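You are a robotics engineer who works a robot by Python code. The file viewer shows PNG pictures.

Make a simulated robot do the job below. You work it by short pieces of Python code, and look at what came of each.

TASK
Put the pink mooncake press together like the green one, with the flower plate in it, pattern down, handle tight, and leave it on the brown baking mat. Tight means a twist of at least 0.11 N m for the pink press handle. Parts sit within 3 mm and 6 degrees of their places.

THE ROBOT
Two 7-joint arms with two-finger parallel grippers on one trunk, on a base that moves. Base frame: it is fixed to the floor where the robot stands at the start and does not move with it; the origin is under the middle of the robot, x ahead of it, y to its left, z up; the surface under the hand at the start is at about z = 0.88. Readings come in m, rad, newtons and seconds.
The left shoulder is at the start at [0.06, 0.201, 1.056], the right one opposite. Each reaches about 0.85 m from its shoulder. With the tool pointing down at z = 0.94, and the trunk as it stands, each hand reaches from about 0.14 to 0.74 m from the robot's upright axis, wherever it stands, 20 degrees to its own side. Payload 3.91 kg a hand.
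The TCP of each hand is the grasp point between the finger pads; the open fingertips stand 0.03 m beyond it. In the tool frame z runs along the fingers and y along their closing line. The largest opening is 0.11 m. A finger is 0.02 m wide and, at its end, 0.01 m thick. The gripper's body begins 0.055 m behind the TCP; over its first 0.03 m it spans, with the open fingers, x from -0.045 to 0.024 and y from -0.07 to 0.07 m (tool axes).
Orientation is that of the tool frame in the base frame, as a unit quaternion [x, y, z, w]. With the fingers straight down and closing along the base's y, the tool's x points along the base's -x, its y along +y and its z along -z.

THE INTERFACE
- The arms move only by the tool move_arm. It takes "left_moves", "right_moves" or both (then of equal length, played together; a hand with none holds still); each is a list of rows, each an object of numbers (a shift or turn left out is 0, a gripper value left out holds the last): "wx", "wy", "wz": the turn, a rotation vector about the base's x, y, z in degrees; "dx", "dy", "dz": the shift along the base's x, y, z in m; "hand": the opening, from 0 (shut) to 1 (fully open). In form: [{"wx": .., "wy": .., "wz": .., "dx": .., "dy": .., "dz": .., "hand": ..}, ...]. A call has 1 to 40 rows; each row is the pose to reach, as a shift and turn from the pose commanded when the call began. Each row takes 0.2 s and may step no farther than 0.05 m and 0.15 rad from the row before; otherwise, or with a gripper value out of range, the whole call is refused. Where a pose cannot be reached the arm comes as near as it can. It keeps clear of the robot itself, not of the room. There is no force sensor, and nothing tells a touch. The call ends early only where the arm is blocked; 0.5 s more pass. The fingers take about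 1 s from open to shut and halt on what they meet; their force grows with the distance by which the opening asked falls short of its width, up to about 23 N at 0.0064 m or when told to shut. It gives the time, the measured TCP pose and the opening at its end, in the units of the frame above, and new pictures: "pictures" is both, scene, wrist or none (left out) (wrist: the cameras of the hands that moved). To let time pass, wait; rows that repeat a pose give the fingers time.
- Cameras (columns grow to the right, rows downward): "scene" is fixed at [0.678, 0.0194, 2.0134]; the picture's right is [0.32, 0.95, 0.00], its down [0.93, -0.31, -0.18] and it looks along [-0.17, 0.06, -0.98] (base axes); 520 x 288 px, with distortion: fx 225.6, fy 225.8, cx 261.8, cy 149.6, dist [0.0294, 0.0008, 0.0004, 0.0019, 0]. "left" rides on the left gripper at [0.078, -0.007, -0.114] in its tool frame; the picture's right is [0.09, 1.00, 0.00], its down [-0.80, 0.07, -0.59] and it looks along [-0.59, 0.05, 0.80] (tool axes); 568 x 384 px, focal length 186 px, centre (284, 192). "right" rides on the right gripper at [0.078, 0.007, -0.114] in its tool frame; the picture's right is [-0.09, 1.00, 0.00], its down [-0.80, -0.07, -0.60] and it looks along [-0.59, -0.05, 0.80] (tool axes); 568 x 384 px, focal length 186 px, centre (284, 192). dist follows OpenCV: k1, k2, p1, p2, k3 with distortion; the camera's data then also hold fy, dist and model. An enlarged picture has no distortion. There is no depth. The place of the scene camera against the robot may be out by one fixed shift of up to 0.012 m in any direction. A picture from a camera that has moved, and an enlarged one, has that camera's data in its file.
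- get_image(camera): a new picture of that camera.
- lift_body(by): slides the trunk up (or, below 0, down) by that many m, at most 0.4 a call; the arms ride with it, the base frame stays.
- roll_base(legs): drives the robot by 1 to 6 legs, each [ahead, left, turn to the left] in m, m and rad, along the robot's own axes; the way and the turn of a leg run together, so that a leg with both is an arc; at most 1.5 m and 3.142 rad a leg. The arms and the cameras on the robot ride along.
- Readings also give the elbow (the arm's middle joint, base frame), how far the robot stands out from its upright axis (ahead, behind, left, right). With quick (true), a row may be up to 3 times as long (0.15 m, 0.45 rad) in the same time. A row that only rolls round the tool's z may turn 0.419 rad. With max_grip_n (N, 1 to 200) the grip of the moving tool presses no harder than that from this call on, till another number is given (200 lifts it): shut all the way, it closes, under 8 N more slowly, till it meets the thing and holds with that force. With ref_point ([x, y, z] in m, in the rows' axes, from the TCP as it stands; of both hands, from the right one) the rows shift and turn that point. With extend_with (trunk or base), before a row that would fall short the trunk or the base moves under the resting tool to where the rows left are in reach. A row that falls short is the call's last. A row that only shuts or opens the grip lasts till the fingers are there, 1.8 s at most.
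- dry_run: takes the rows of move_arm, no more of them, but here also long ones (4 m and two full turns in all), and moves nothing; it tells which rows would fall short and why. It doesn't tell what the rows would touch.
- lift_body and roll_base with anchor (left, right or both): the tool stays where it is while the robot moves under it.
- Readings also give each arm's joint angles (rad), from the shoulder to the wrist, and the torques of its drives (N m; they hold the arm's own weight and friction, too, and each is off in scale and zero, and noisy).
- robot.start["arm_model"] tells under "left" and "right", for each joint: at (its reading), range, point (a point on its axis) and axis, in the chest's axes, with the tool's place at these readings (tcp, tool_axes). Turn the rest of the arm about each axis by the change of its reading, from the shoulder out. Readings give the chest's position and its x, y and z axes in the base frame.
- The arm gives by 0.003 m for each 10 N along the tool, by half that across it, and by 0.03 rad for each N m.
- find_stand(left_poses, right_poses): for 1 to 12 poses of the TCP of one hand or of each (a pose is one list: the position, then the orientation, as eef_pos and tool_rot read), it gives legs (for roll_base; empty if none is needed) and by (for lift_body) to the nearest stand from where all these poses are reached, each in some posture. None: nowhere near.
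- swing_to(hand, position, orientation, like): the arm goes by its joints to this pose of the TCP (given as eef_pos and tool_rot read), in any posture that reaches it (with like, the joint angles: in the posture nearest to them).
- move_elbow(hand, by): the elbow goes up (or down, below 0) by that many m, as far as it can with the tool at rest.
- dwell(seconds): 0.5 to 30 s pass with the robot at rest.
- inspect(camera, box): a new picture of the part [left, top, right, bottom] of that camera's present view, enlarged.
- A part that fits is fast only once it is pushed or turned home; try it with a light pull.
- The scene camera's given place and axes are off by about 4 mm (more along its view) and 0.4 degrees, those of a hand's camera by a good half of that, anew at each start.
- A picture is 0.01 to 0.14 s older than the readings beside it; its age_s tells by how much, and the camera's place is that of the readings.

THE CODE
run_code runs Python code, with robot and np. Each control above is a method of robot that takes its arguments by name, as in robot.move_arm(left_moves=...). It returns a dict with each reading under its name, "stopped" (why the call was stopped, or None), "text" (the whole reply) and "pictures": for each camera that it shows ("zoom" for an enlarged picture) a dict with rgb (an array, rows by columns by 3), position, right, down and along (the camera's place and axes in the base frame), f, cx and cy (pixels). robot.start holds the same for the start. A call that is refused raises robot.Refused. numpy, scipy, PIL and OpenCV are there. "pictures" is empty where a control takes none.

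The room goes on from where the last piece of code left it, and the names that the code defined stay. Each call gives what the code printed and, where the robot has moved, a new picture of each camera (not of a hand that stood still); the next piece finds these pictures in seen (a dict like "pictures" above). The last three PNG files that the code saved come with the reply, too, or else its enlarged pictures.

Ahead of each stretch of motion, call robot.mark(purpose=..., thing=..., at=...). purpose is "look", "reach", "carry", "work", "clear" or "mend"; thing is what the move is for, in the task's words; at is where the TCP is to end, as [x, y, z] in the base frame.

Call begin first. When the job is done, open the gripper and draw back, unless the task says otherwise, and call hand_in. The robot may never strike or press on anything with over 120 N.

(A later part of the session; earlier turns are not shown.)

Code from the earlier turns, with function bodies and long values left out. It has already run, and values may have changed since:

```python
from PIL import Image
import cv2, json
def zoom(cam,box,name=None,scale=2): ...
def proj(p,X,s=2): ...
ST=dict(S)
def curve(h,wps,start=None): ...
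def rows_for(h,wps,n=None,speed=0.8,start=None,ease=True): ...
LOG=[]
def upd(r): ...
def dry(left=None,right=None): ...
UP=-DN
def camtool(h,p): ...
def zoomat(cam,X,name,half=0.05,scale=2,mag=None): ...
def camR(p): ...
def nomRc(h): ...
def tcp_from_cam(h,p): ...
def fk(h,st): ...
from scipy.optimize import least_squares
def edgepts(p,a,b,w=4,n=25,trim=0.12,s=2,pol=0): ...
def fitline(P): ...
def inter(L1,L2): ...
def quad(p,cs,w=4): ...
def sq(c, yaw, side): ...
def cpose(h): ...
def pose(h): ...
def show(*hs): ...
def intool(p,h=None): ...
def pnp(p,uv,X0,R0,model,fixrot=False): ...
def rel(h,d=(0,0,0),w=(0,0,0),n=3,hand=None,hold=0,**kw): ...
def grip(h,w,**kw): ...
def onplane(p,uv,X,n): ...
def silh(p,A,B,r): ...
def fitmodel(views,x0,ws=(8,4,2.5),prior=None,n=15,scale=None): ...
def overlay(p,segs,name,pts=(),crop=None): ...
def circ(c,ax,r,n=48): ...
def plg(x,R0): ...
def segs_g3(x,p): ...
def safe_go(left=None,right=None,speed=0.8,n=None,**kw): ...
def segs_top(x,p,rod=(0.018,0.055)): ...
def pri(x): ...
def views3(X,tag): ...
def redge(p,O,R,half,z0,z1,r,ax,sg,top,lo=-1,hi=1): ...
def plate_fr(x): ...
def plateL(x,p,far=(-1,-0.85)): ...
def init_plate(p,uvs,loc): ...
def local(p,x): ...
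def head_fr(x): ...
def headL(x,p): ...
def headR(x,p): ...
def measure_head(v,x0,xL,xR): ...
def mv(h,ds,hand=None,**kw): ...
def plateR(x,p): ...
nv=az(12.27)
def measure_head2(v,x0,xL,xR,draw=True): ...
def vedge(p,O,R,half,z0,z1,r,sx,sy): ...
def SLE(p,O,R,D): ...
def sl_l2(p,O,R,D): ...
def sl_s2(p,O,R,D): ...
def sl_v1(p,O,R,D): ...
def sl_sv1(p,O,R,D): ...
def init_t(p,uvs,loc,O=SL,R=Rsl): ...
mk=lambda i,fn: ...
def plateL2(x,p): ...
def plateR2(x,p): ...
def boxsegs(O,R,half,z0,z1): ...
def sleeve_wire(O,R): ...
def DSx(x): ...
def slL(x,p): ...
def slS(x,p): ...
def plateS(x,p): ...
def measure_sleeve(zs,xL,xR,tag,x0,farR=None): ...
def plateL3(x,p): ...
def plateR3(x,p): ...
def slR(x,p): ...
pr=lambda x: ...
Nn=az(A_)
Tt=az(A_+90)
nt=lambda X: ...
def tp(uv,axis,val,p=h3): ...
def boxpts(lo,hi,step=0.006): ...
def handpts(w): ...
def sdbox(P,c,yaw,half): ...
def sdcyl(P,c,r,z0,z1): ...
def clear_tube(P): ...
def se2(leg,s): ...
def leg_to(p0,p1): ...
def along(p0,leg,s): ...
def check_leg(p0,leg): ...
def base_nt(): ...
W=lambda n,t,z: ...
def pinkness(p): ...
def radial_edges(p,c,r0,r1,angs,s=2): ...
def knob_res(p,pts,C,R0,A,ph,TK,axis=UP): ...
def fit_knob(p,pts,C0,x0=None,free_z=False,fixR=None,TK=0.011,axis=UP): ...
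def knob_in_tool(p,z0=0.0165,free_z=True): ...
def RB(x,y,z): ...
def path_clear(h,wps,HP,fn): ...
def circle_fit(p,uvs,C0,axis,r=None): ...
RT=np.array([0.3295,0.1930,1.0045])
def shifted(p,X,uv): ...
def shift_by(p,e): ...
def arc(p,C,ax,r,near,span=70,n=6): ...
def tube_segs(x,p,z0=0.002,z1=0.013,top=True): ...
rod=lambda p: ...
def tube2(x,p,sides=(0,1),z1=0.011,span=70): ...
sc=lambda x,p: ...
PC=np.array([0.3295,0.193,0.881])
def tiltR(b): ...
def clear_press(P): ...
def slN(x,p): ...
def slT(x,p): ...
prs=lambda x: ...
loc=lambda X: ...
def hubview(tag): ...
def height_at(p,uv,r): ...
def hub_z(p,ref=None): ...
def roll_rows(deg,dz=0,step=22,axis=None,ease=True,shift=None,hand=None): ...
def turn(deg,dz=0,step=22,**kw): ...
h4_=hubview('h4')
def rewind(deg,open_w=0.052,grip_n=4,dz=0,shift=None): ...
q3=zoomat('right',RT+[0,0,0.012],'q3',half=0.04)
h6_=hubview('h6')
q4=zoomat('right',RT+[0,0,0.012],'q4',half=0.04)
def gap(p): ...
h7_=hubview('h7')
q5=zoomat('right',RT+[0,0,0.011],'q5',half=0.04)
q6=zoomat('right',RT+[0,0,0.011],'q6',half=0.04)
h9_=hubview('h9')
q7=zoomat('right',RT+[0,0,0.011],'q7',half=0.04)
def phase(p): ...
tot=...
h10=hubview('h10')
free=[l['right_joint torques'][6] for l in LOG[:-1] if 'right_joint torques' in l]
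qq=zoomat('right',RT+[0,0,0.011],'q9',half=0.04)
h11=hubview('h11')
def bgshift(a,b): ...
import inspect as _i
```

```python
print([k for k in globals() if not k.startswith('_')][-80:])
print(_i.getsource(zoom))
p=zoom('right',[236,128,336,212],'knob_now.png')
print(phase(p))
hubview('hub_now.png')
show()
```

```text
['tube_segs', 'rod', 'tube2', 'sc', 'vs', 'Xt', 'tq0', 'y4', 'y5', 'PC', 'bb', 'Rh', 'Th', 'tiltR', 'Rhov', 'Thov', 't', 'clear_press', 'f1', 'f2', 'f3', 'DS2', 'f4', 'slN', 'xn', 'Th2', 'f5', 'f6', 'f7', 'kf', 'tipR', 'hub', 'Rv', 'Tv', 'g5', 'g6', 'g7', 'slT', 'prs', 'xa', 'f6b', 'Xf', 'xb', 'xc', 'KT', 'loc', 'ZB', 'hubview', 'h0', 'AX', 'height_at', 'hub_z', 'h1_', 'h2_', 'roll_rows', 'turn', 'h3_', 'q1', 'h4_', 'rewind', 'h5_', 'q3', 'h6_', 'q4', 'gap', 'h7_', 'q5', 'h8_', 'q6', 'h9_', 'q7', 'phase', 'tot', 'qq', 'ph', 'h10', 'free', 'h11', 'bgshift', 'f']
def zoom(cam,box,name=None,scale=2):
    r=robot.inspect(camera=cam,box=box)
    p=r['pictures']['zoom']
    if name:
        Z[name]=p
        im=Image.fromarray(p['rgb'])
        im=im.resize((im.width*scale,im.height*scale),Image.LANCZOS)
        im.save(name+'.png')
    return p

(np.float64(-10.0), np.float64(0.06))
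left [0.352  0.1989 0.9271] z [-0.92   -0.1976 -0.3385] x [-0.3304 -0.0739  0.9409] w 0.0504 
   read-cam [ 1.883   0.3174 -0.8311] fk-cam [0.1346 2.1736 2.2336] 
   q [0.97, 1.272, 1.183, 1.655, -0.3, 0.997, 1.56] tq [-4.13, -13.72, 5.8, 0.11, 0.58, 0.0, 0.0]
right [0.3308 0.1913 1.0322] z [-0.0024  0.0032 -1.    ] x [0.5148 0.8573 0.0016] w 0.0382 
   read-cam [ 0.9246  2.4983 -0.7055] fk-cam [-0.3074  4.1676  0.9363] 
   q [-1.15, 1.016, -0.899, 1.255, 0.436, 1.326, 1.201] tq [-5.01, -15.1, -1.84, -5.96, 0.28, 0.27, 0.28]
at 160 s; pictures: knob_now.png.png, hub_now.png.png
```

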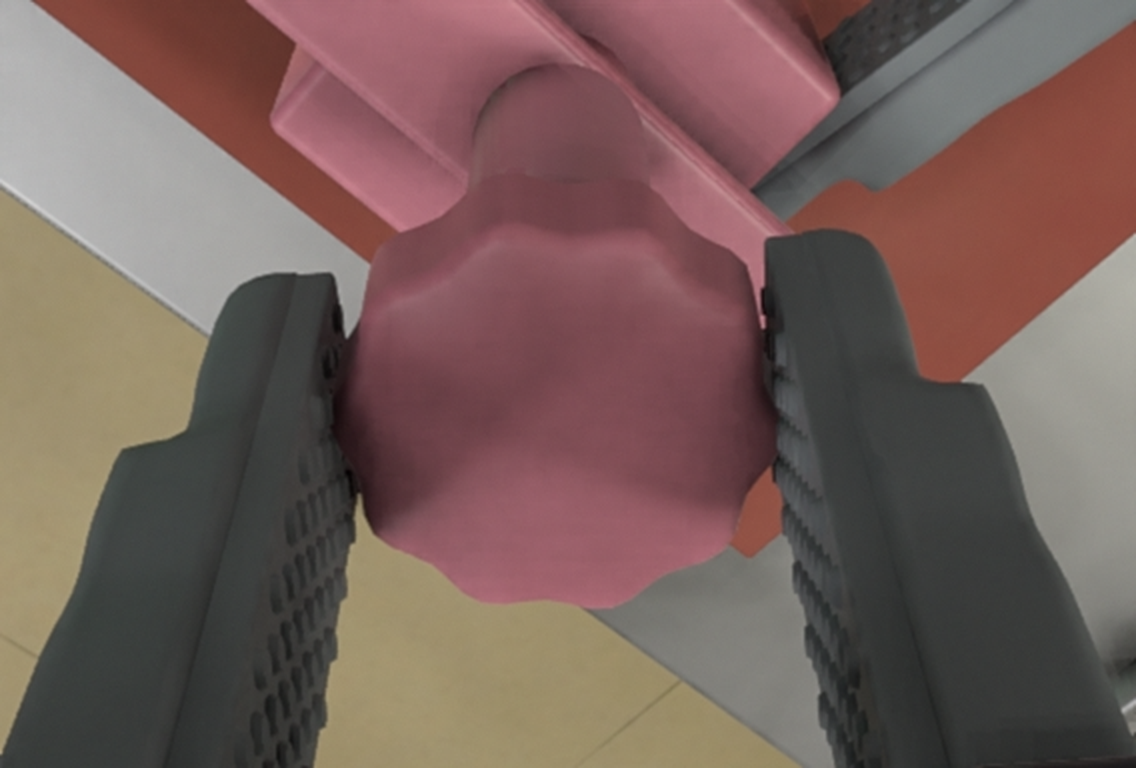

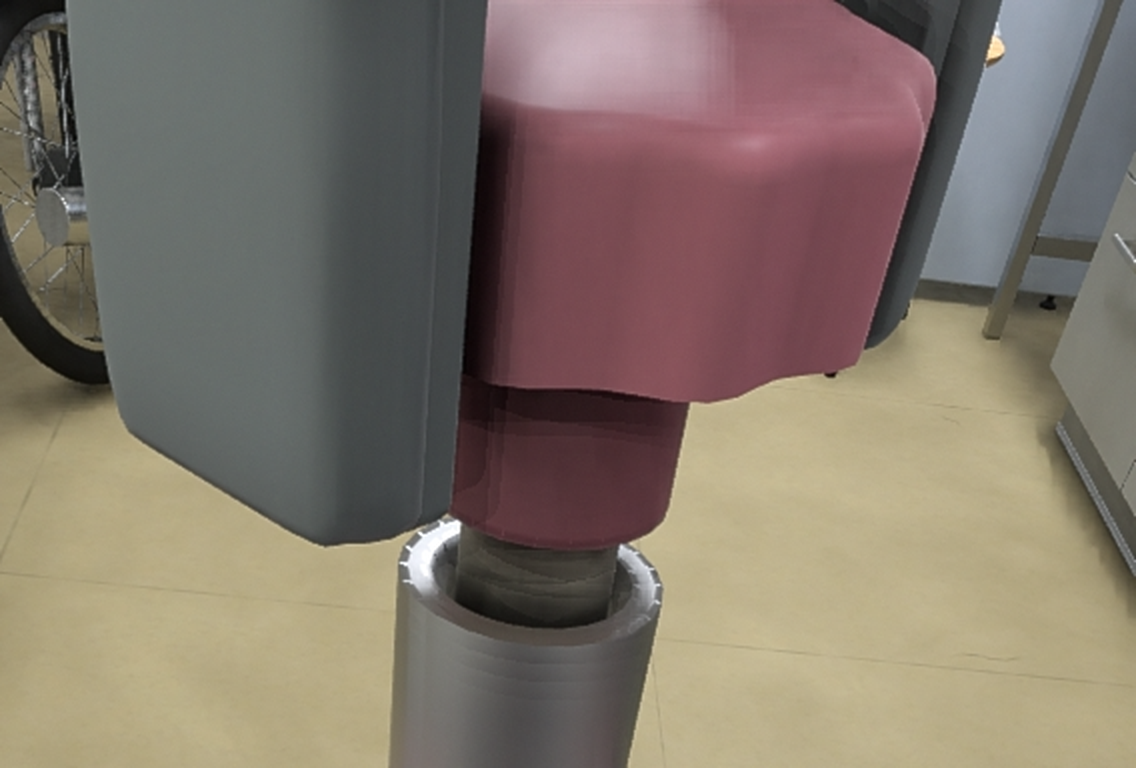

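```python
turn(6,0,step=2,max_grip_n=8.5,hand=0.0)
p=zoom('right',[236,128,336,212],'knob_now')
print(phase(p))
hubview('hub_now')
show()
```

```text
t 161.4 q7 1.274 tq [-4.07, -15.08, -2.04, -5.89, 0.29, 0.11, 0.37] w 0.038 L [-4.32, -13.9, 5.77, 0.13, 0.57, 0.02, -0.01]
(np.float64(-12.2), np.float64(0.04))
left [0.3519 0.1988 0.9271] z [-0.9203 -0.1969 -0.338 ] x [-0.3299 -0.0736  0.9411] w 0.0504 
   read-cam [ 2.0521  0.3589 -0.7757] fk-cam [0.1111 2.0278 1.9278] 
   q [0.969, 1.274, 1.182, 1.653, -0.3, 0.998, 1.56] tq [-4.32, -13.9, 5.77, 0.13, 0.57, 0.02, -0.01]
right [0.3307 0.1911 1.0309] z [-0.0028  0.0042 -1.    ] x [0.5931 0.8051 0.0017] w 0.038 
   read-cam [1.5215 2.171  0.3967] fk-cam [0.3376 3.8501 1.8328] 
   q [-1.162, 1.037, -0.939, 1.25, 0.475, 1.34, 1.274] tq [-4.07, -15.08, -2.04, -5.89, 0.29, 0.11, 0.37]
at 161 s; pictures: scene, right, knob_now.png, hub_now.png
```

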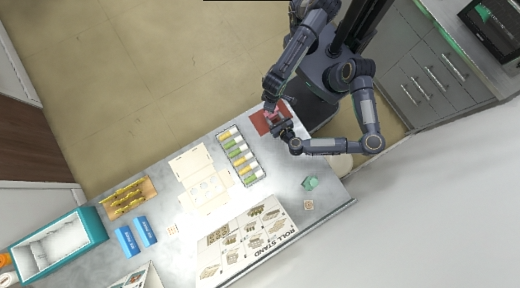

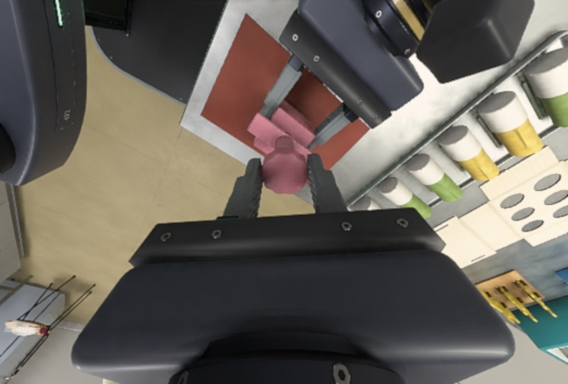

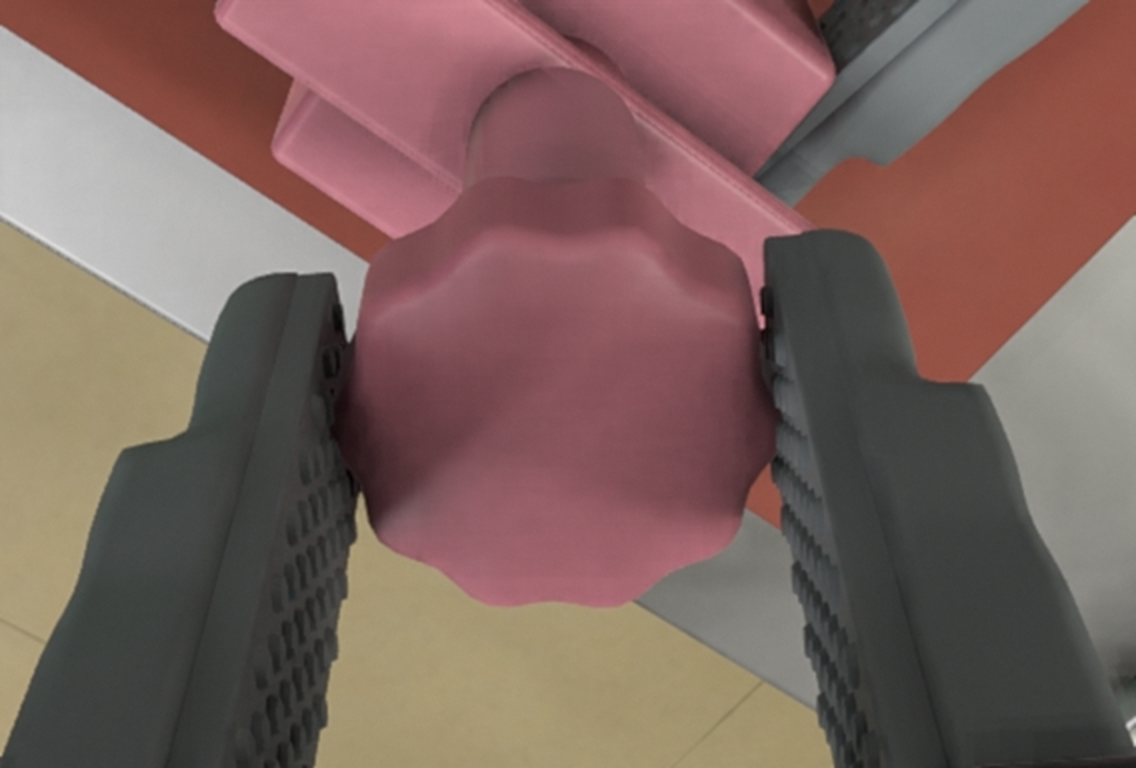

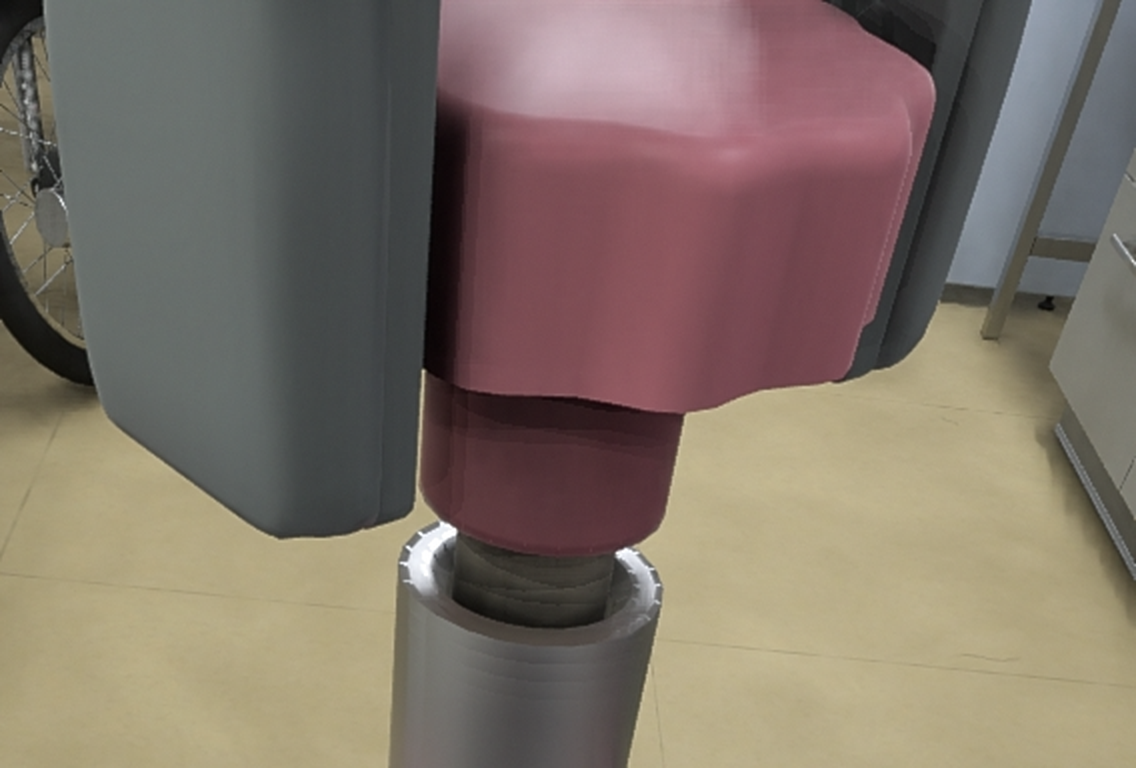

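```python
print('PC nt',PC@Nn,PC@Tt, Nn,Tt)
pl,Rl=pose('left'); pr,Rr=pose('right')
G=np.array([0.755,0.10])
def clear_fin(P):
    c=np.array([PC@Nn,PC@Tt])
    pk=min(sdbox(P,np.r_[c,0.032],0,np.array([.0255,.0255,.03])).min(),sdbox(P,np.r_[c,0.070],0,np.array([.011,.04,.002])).min(),sdcyl(P,c,0.0102,0,0.12).min(),sdcyl(P,c,0.0205,0.12,0.145).min())
    gr=min(sdcyl(P,G,0.042,0,0.075).min(),sdcyl(P,G,0.021,0,0.145).min())
    return pk,gr,P[:,2].min()
wl=[(pl+0.042*nv+[0,0,0.02],Rl,None),(PC+0.088*nv+[0,0,0.115],tiltR(38),None),(PC+0.12*nv+[0,0,0.21],tiltR(20),None)]
print(np.round(path_clear('left',wl,handpts(0.078),clear_fin)*1000).T)
wr=[(pr+[0,0,0.05],Rr,None),(pr+[0,0,0.11]-0.07*nv,Rr,None)]
print(np.round(path_clear('right',wr,handpts(0.065),clear_fin)*1000).T)
dry(left=wl); dry(right=wr)
zoom('scene',[230,70,350,220],'sc_now')
```

```text
PC nt 0.36242659076961653 0.12027558481717279 [0.9781 0.2079 0.    ] [-0.2079  0.9781  0.    ]
[[ 12.  11.  12.  14.  17.  20.  23.  25.  27.  29.  32.  34.  36.  38.  41.  45.  50.  55.  57.  60.  64.  69.  75.  84.  96.]
 [ 76.  62.  50.  45.  52.  52.  53.  56.  62.  71.  81.  92. 104. 116. 128. 139. 150. 161. 170. 181. 193. 200. 206. 211. 216.]
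 [ 23.  30.  36.  42.  49.  53.  55.  57.  60.  62.  63.  66.  68.  71.  74.  78.  83.  88.  96. 107. 119. 133. 147. 163. 179.]]
[[ 10.  10.  10.  10.  10.  13.  17.  21.  26.  30.  35.  40.  44.  48.  51.  55.  59.  63.  67.  71.  74.  77.  81.  85.  88.]
 [306. 308. 311. 313. 316. 318. 321. 323. 325. 327. 329. 332. 336. 340. 345. 351. 356. 363. 369. 376. 383. 390. 398. 405. 413.]
 [121. 127. 134. 140. 146. 152. 158. 163. 169. 173. 178. 183. 187. 192. 196. 200. 204. 208. 212. 215. 219. 222. 225. 228. 231.]]
every row is in reach
every row is in reach
at 161 s; pictures: scene, sc_now.png
```

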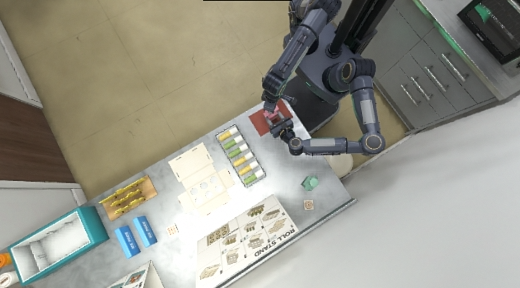

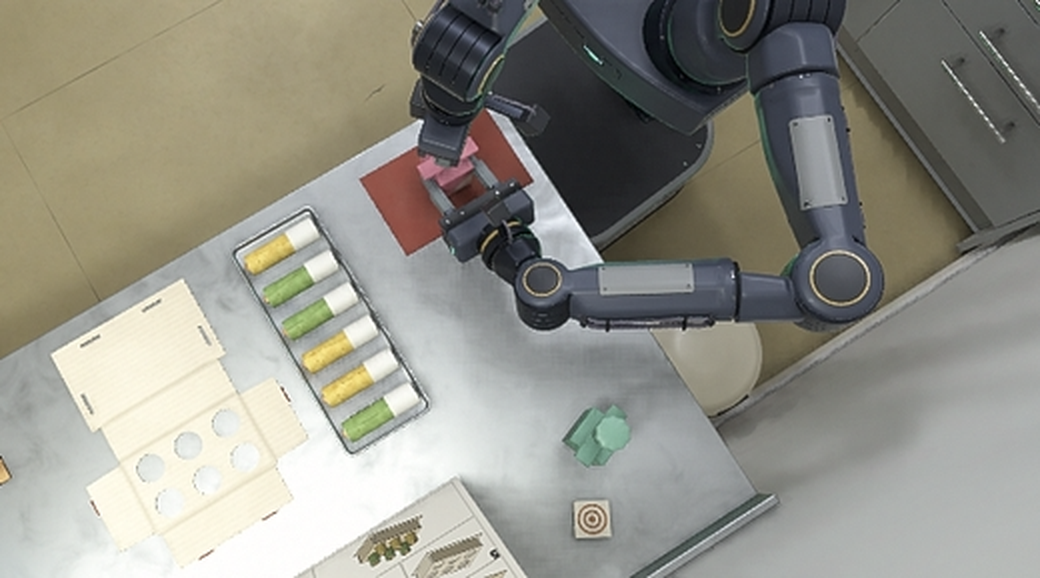

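```python
robot.mark(purpose='clear',thing='pink press handle',at=[float(v) for v in wr[-1][0]])
grip('right',0.066,max_grip_n=200)
pr,Rr=pose('right')
wr=[(pr+[0,0,0.05],Rr,None),(pr+[0,0,0.11]-0.07*nv,Rr,None)]
rr=rows_for('right',wr,n=6)
ll=[{'hand':0.080/0.11} for _ in rr]
t_=robot.dry_run(left_moves=ll,right_moves=rr)['text']; print(t_)
if ST['right_width']>0.06 and 'every row is in reach' in t_:
    upd(robot.move_arm(left_moves=ll,right_moves=rr))
show()
```

```text
right width 0.0663 t 162.3
every row is in reach
left [0.3523 0.1985 0.9273] z [-0.9199 -0.2001 -0.3374] x [-0.3288 -0.0756  0.9414] w 0.0797 
   read-cam [ 0.4167  0.472  -0.1413] fk-cam [-0.232   2.0251  2.1081] 
   q [0.97, 1.272, 1.183, 1.655, -0.298, 0.995, 1.562] tq [-4.99, -15.18, 6.87, 0.5, 0.9, -0.02, -0.02]
right [0.2632 0.1785 1.1405] z [ 0.0037  0.0029 -1.    ] x [0.5996 0.8003 0.0045] w 0.0663 
   read-cam [0.1519 1.4964 1.2591] fk-cam [-0.292   3.474   3.0312] 
   q [-1.189, 0.82, -1.044, 1.204, 0.354, 1.557, 1.227] tq [-3.85, -12.58, -1.15, -6.33, 0.03, 0.27, 0.1]
at 164 s; pictures: scene, right, left
```

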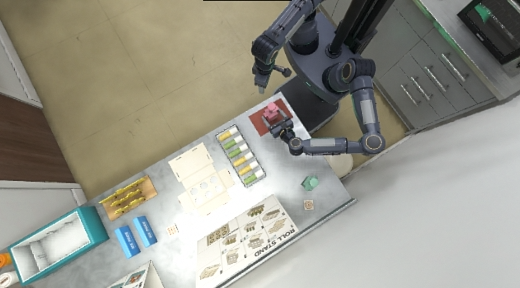

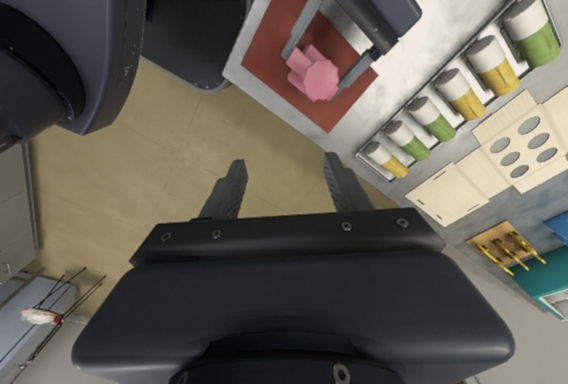

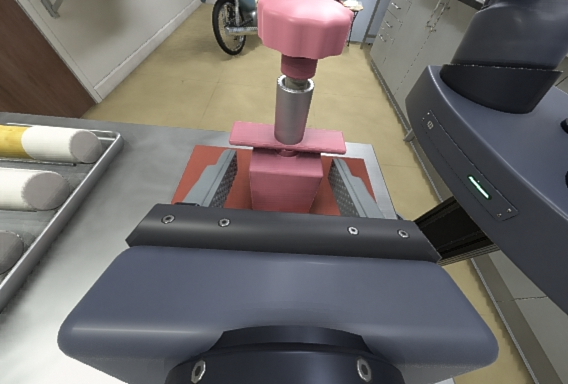

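```python
zoom('left',[190,0,400,215],'press_free')
pl,Rl=pose('left')
wl=[(pl+0.042*nv+[0,0,0.02],Rl,None),(PC+0.088*nv+[0,0,0.115],tiltR(38),None),(PC+0.12*nv+[0,0,0.21],tiltR(20),None)]
print(np.round(path_clear('left',wl,handpts(0.08),clear_fin).min(0)*1000))
robot.mark(purpose='clear',thing='pink mooncake press',at=[float(v) for v in wl[-1][0]])
safe_go(left=wl,speed=0.7)
```

```text
[11. 45. 24.]
rows 12 t 167.1
left [0.4476 0.2169 1.091 ] z [-0.3297 -0.0691 -0.9416] x [-0.92   -0.2003  0.3368] w 0.0797 
   read-cam [ 0.8029  0.4151 -0.7067] fk-cam [-1.1145  3.5127  1.2682] 
   q [0.695, 0.585, 1.129, 1.454, -0.52, 1.47, 1.908] tq [-5.0, -13.45, 4.71, -3.97, 0.36, -0.18, 0.01]
at 167 s; pictures: scene, left, press_free.png
```

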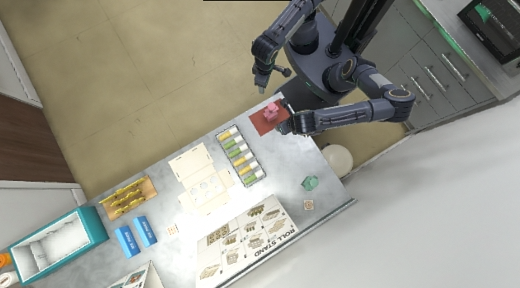

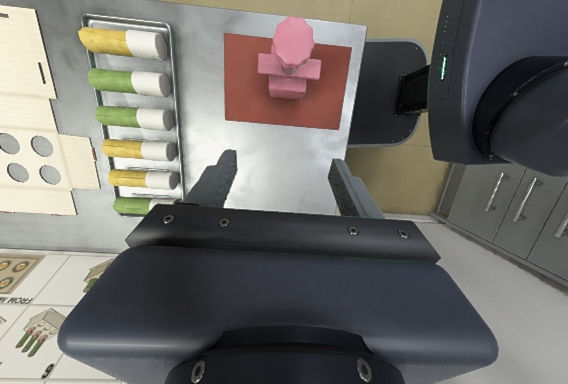

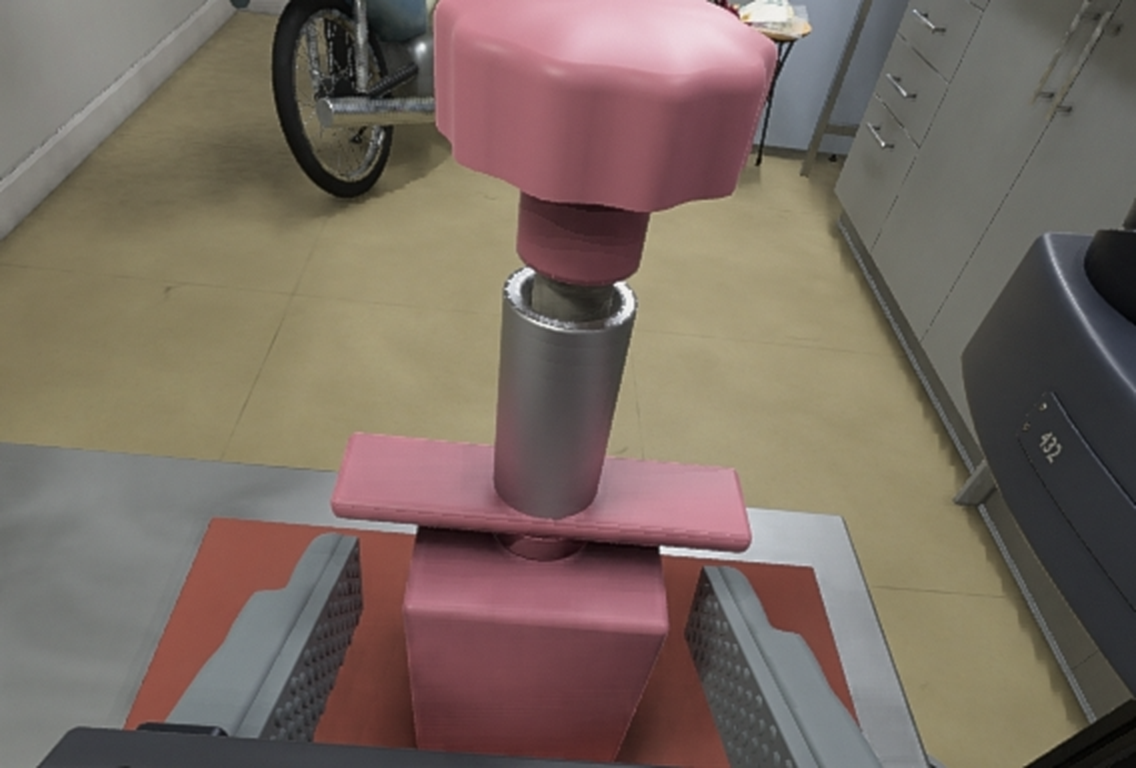

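```python
zoom('left',[210,5,370,135],'fin_left')
zoom('right',[225,0,395,140],'fin_right')
a=robot.start['pictures']['scene']['rgb']; b=robot.get_image(camera='scene')['pictures']['scene']['rgb']
im=Image.fromarray(np.vstack([a[60:,:400],b[60:,:400]])); im=im.resize((im.width*3,im.height*3),Image.LANCZOS); im.save('cmp_final.png')
```

```text
at 167 s; pictures: fin_left.png, fin_right.png, cmp_final.png
```

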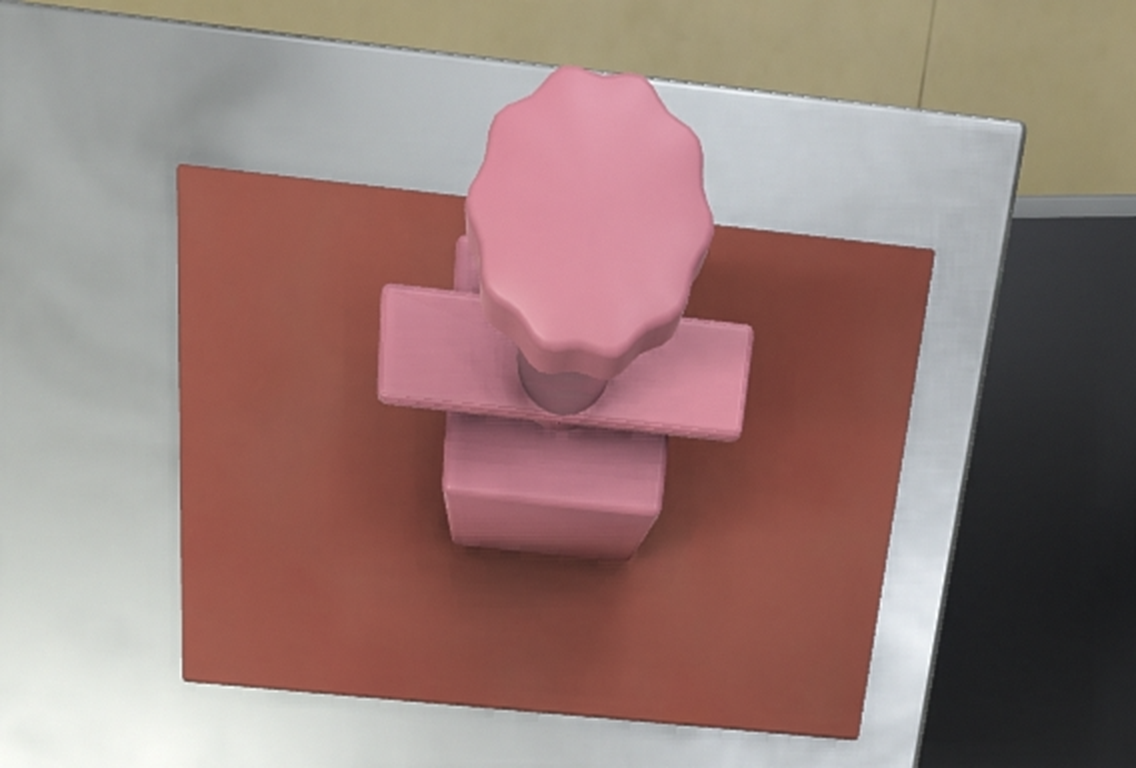

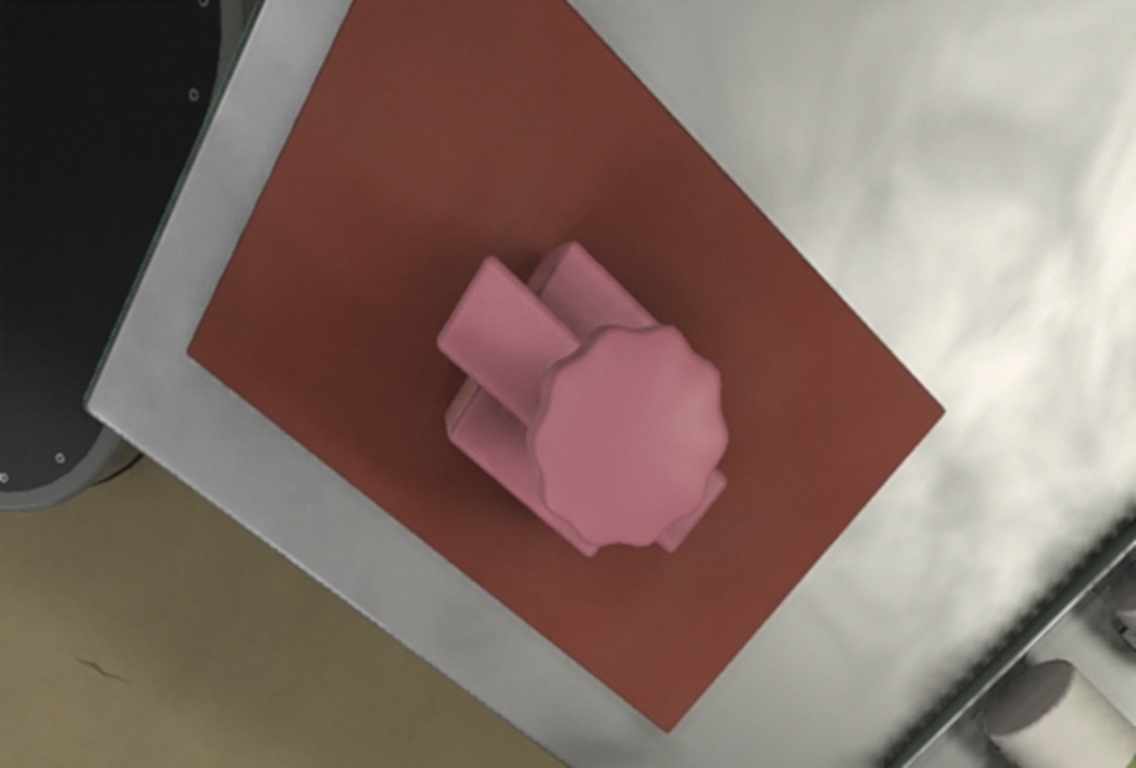

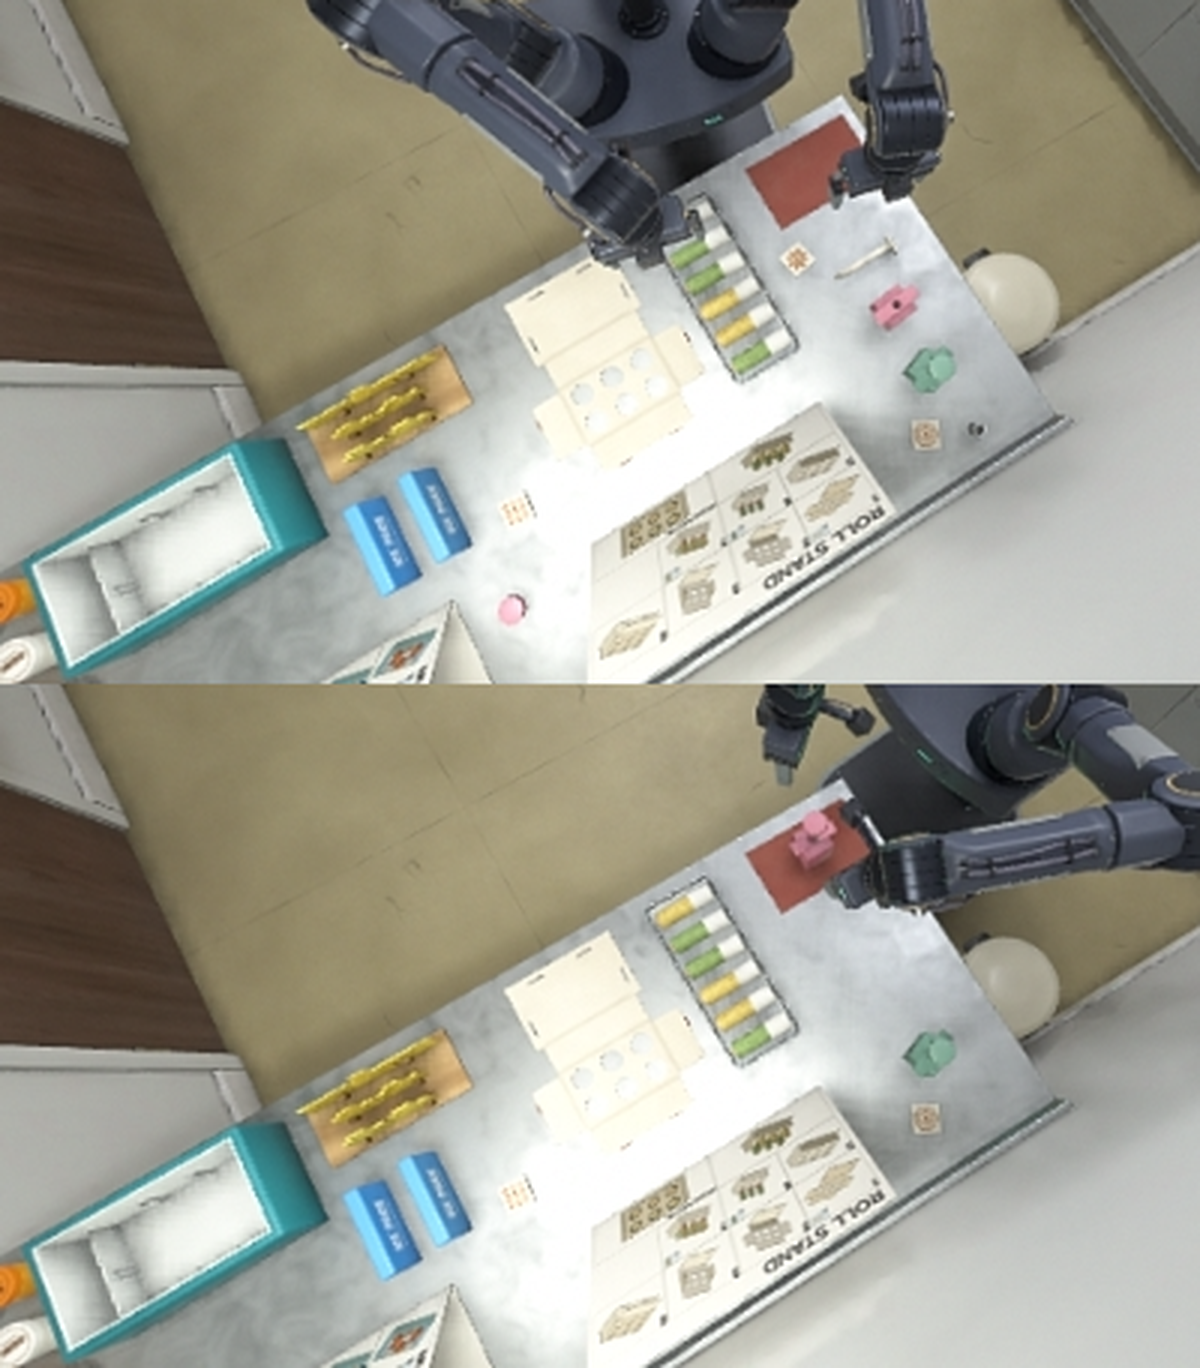

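Request:
hand_in()

```text
Handed in.
```

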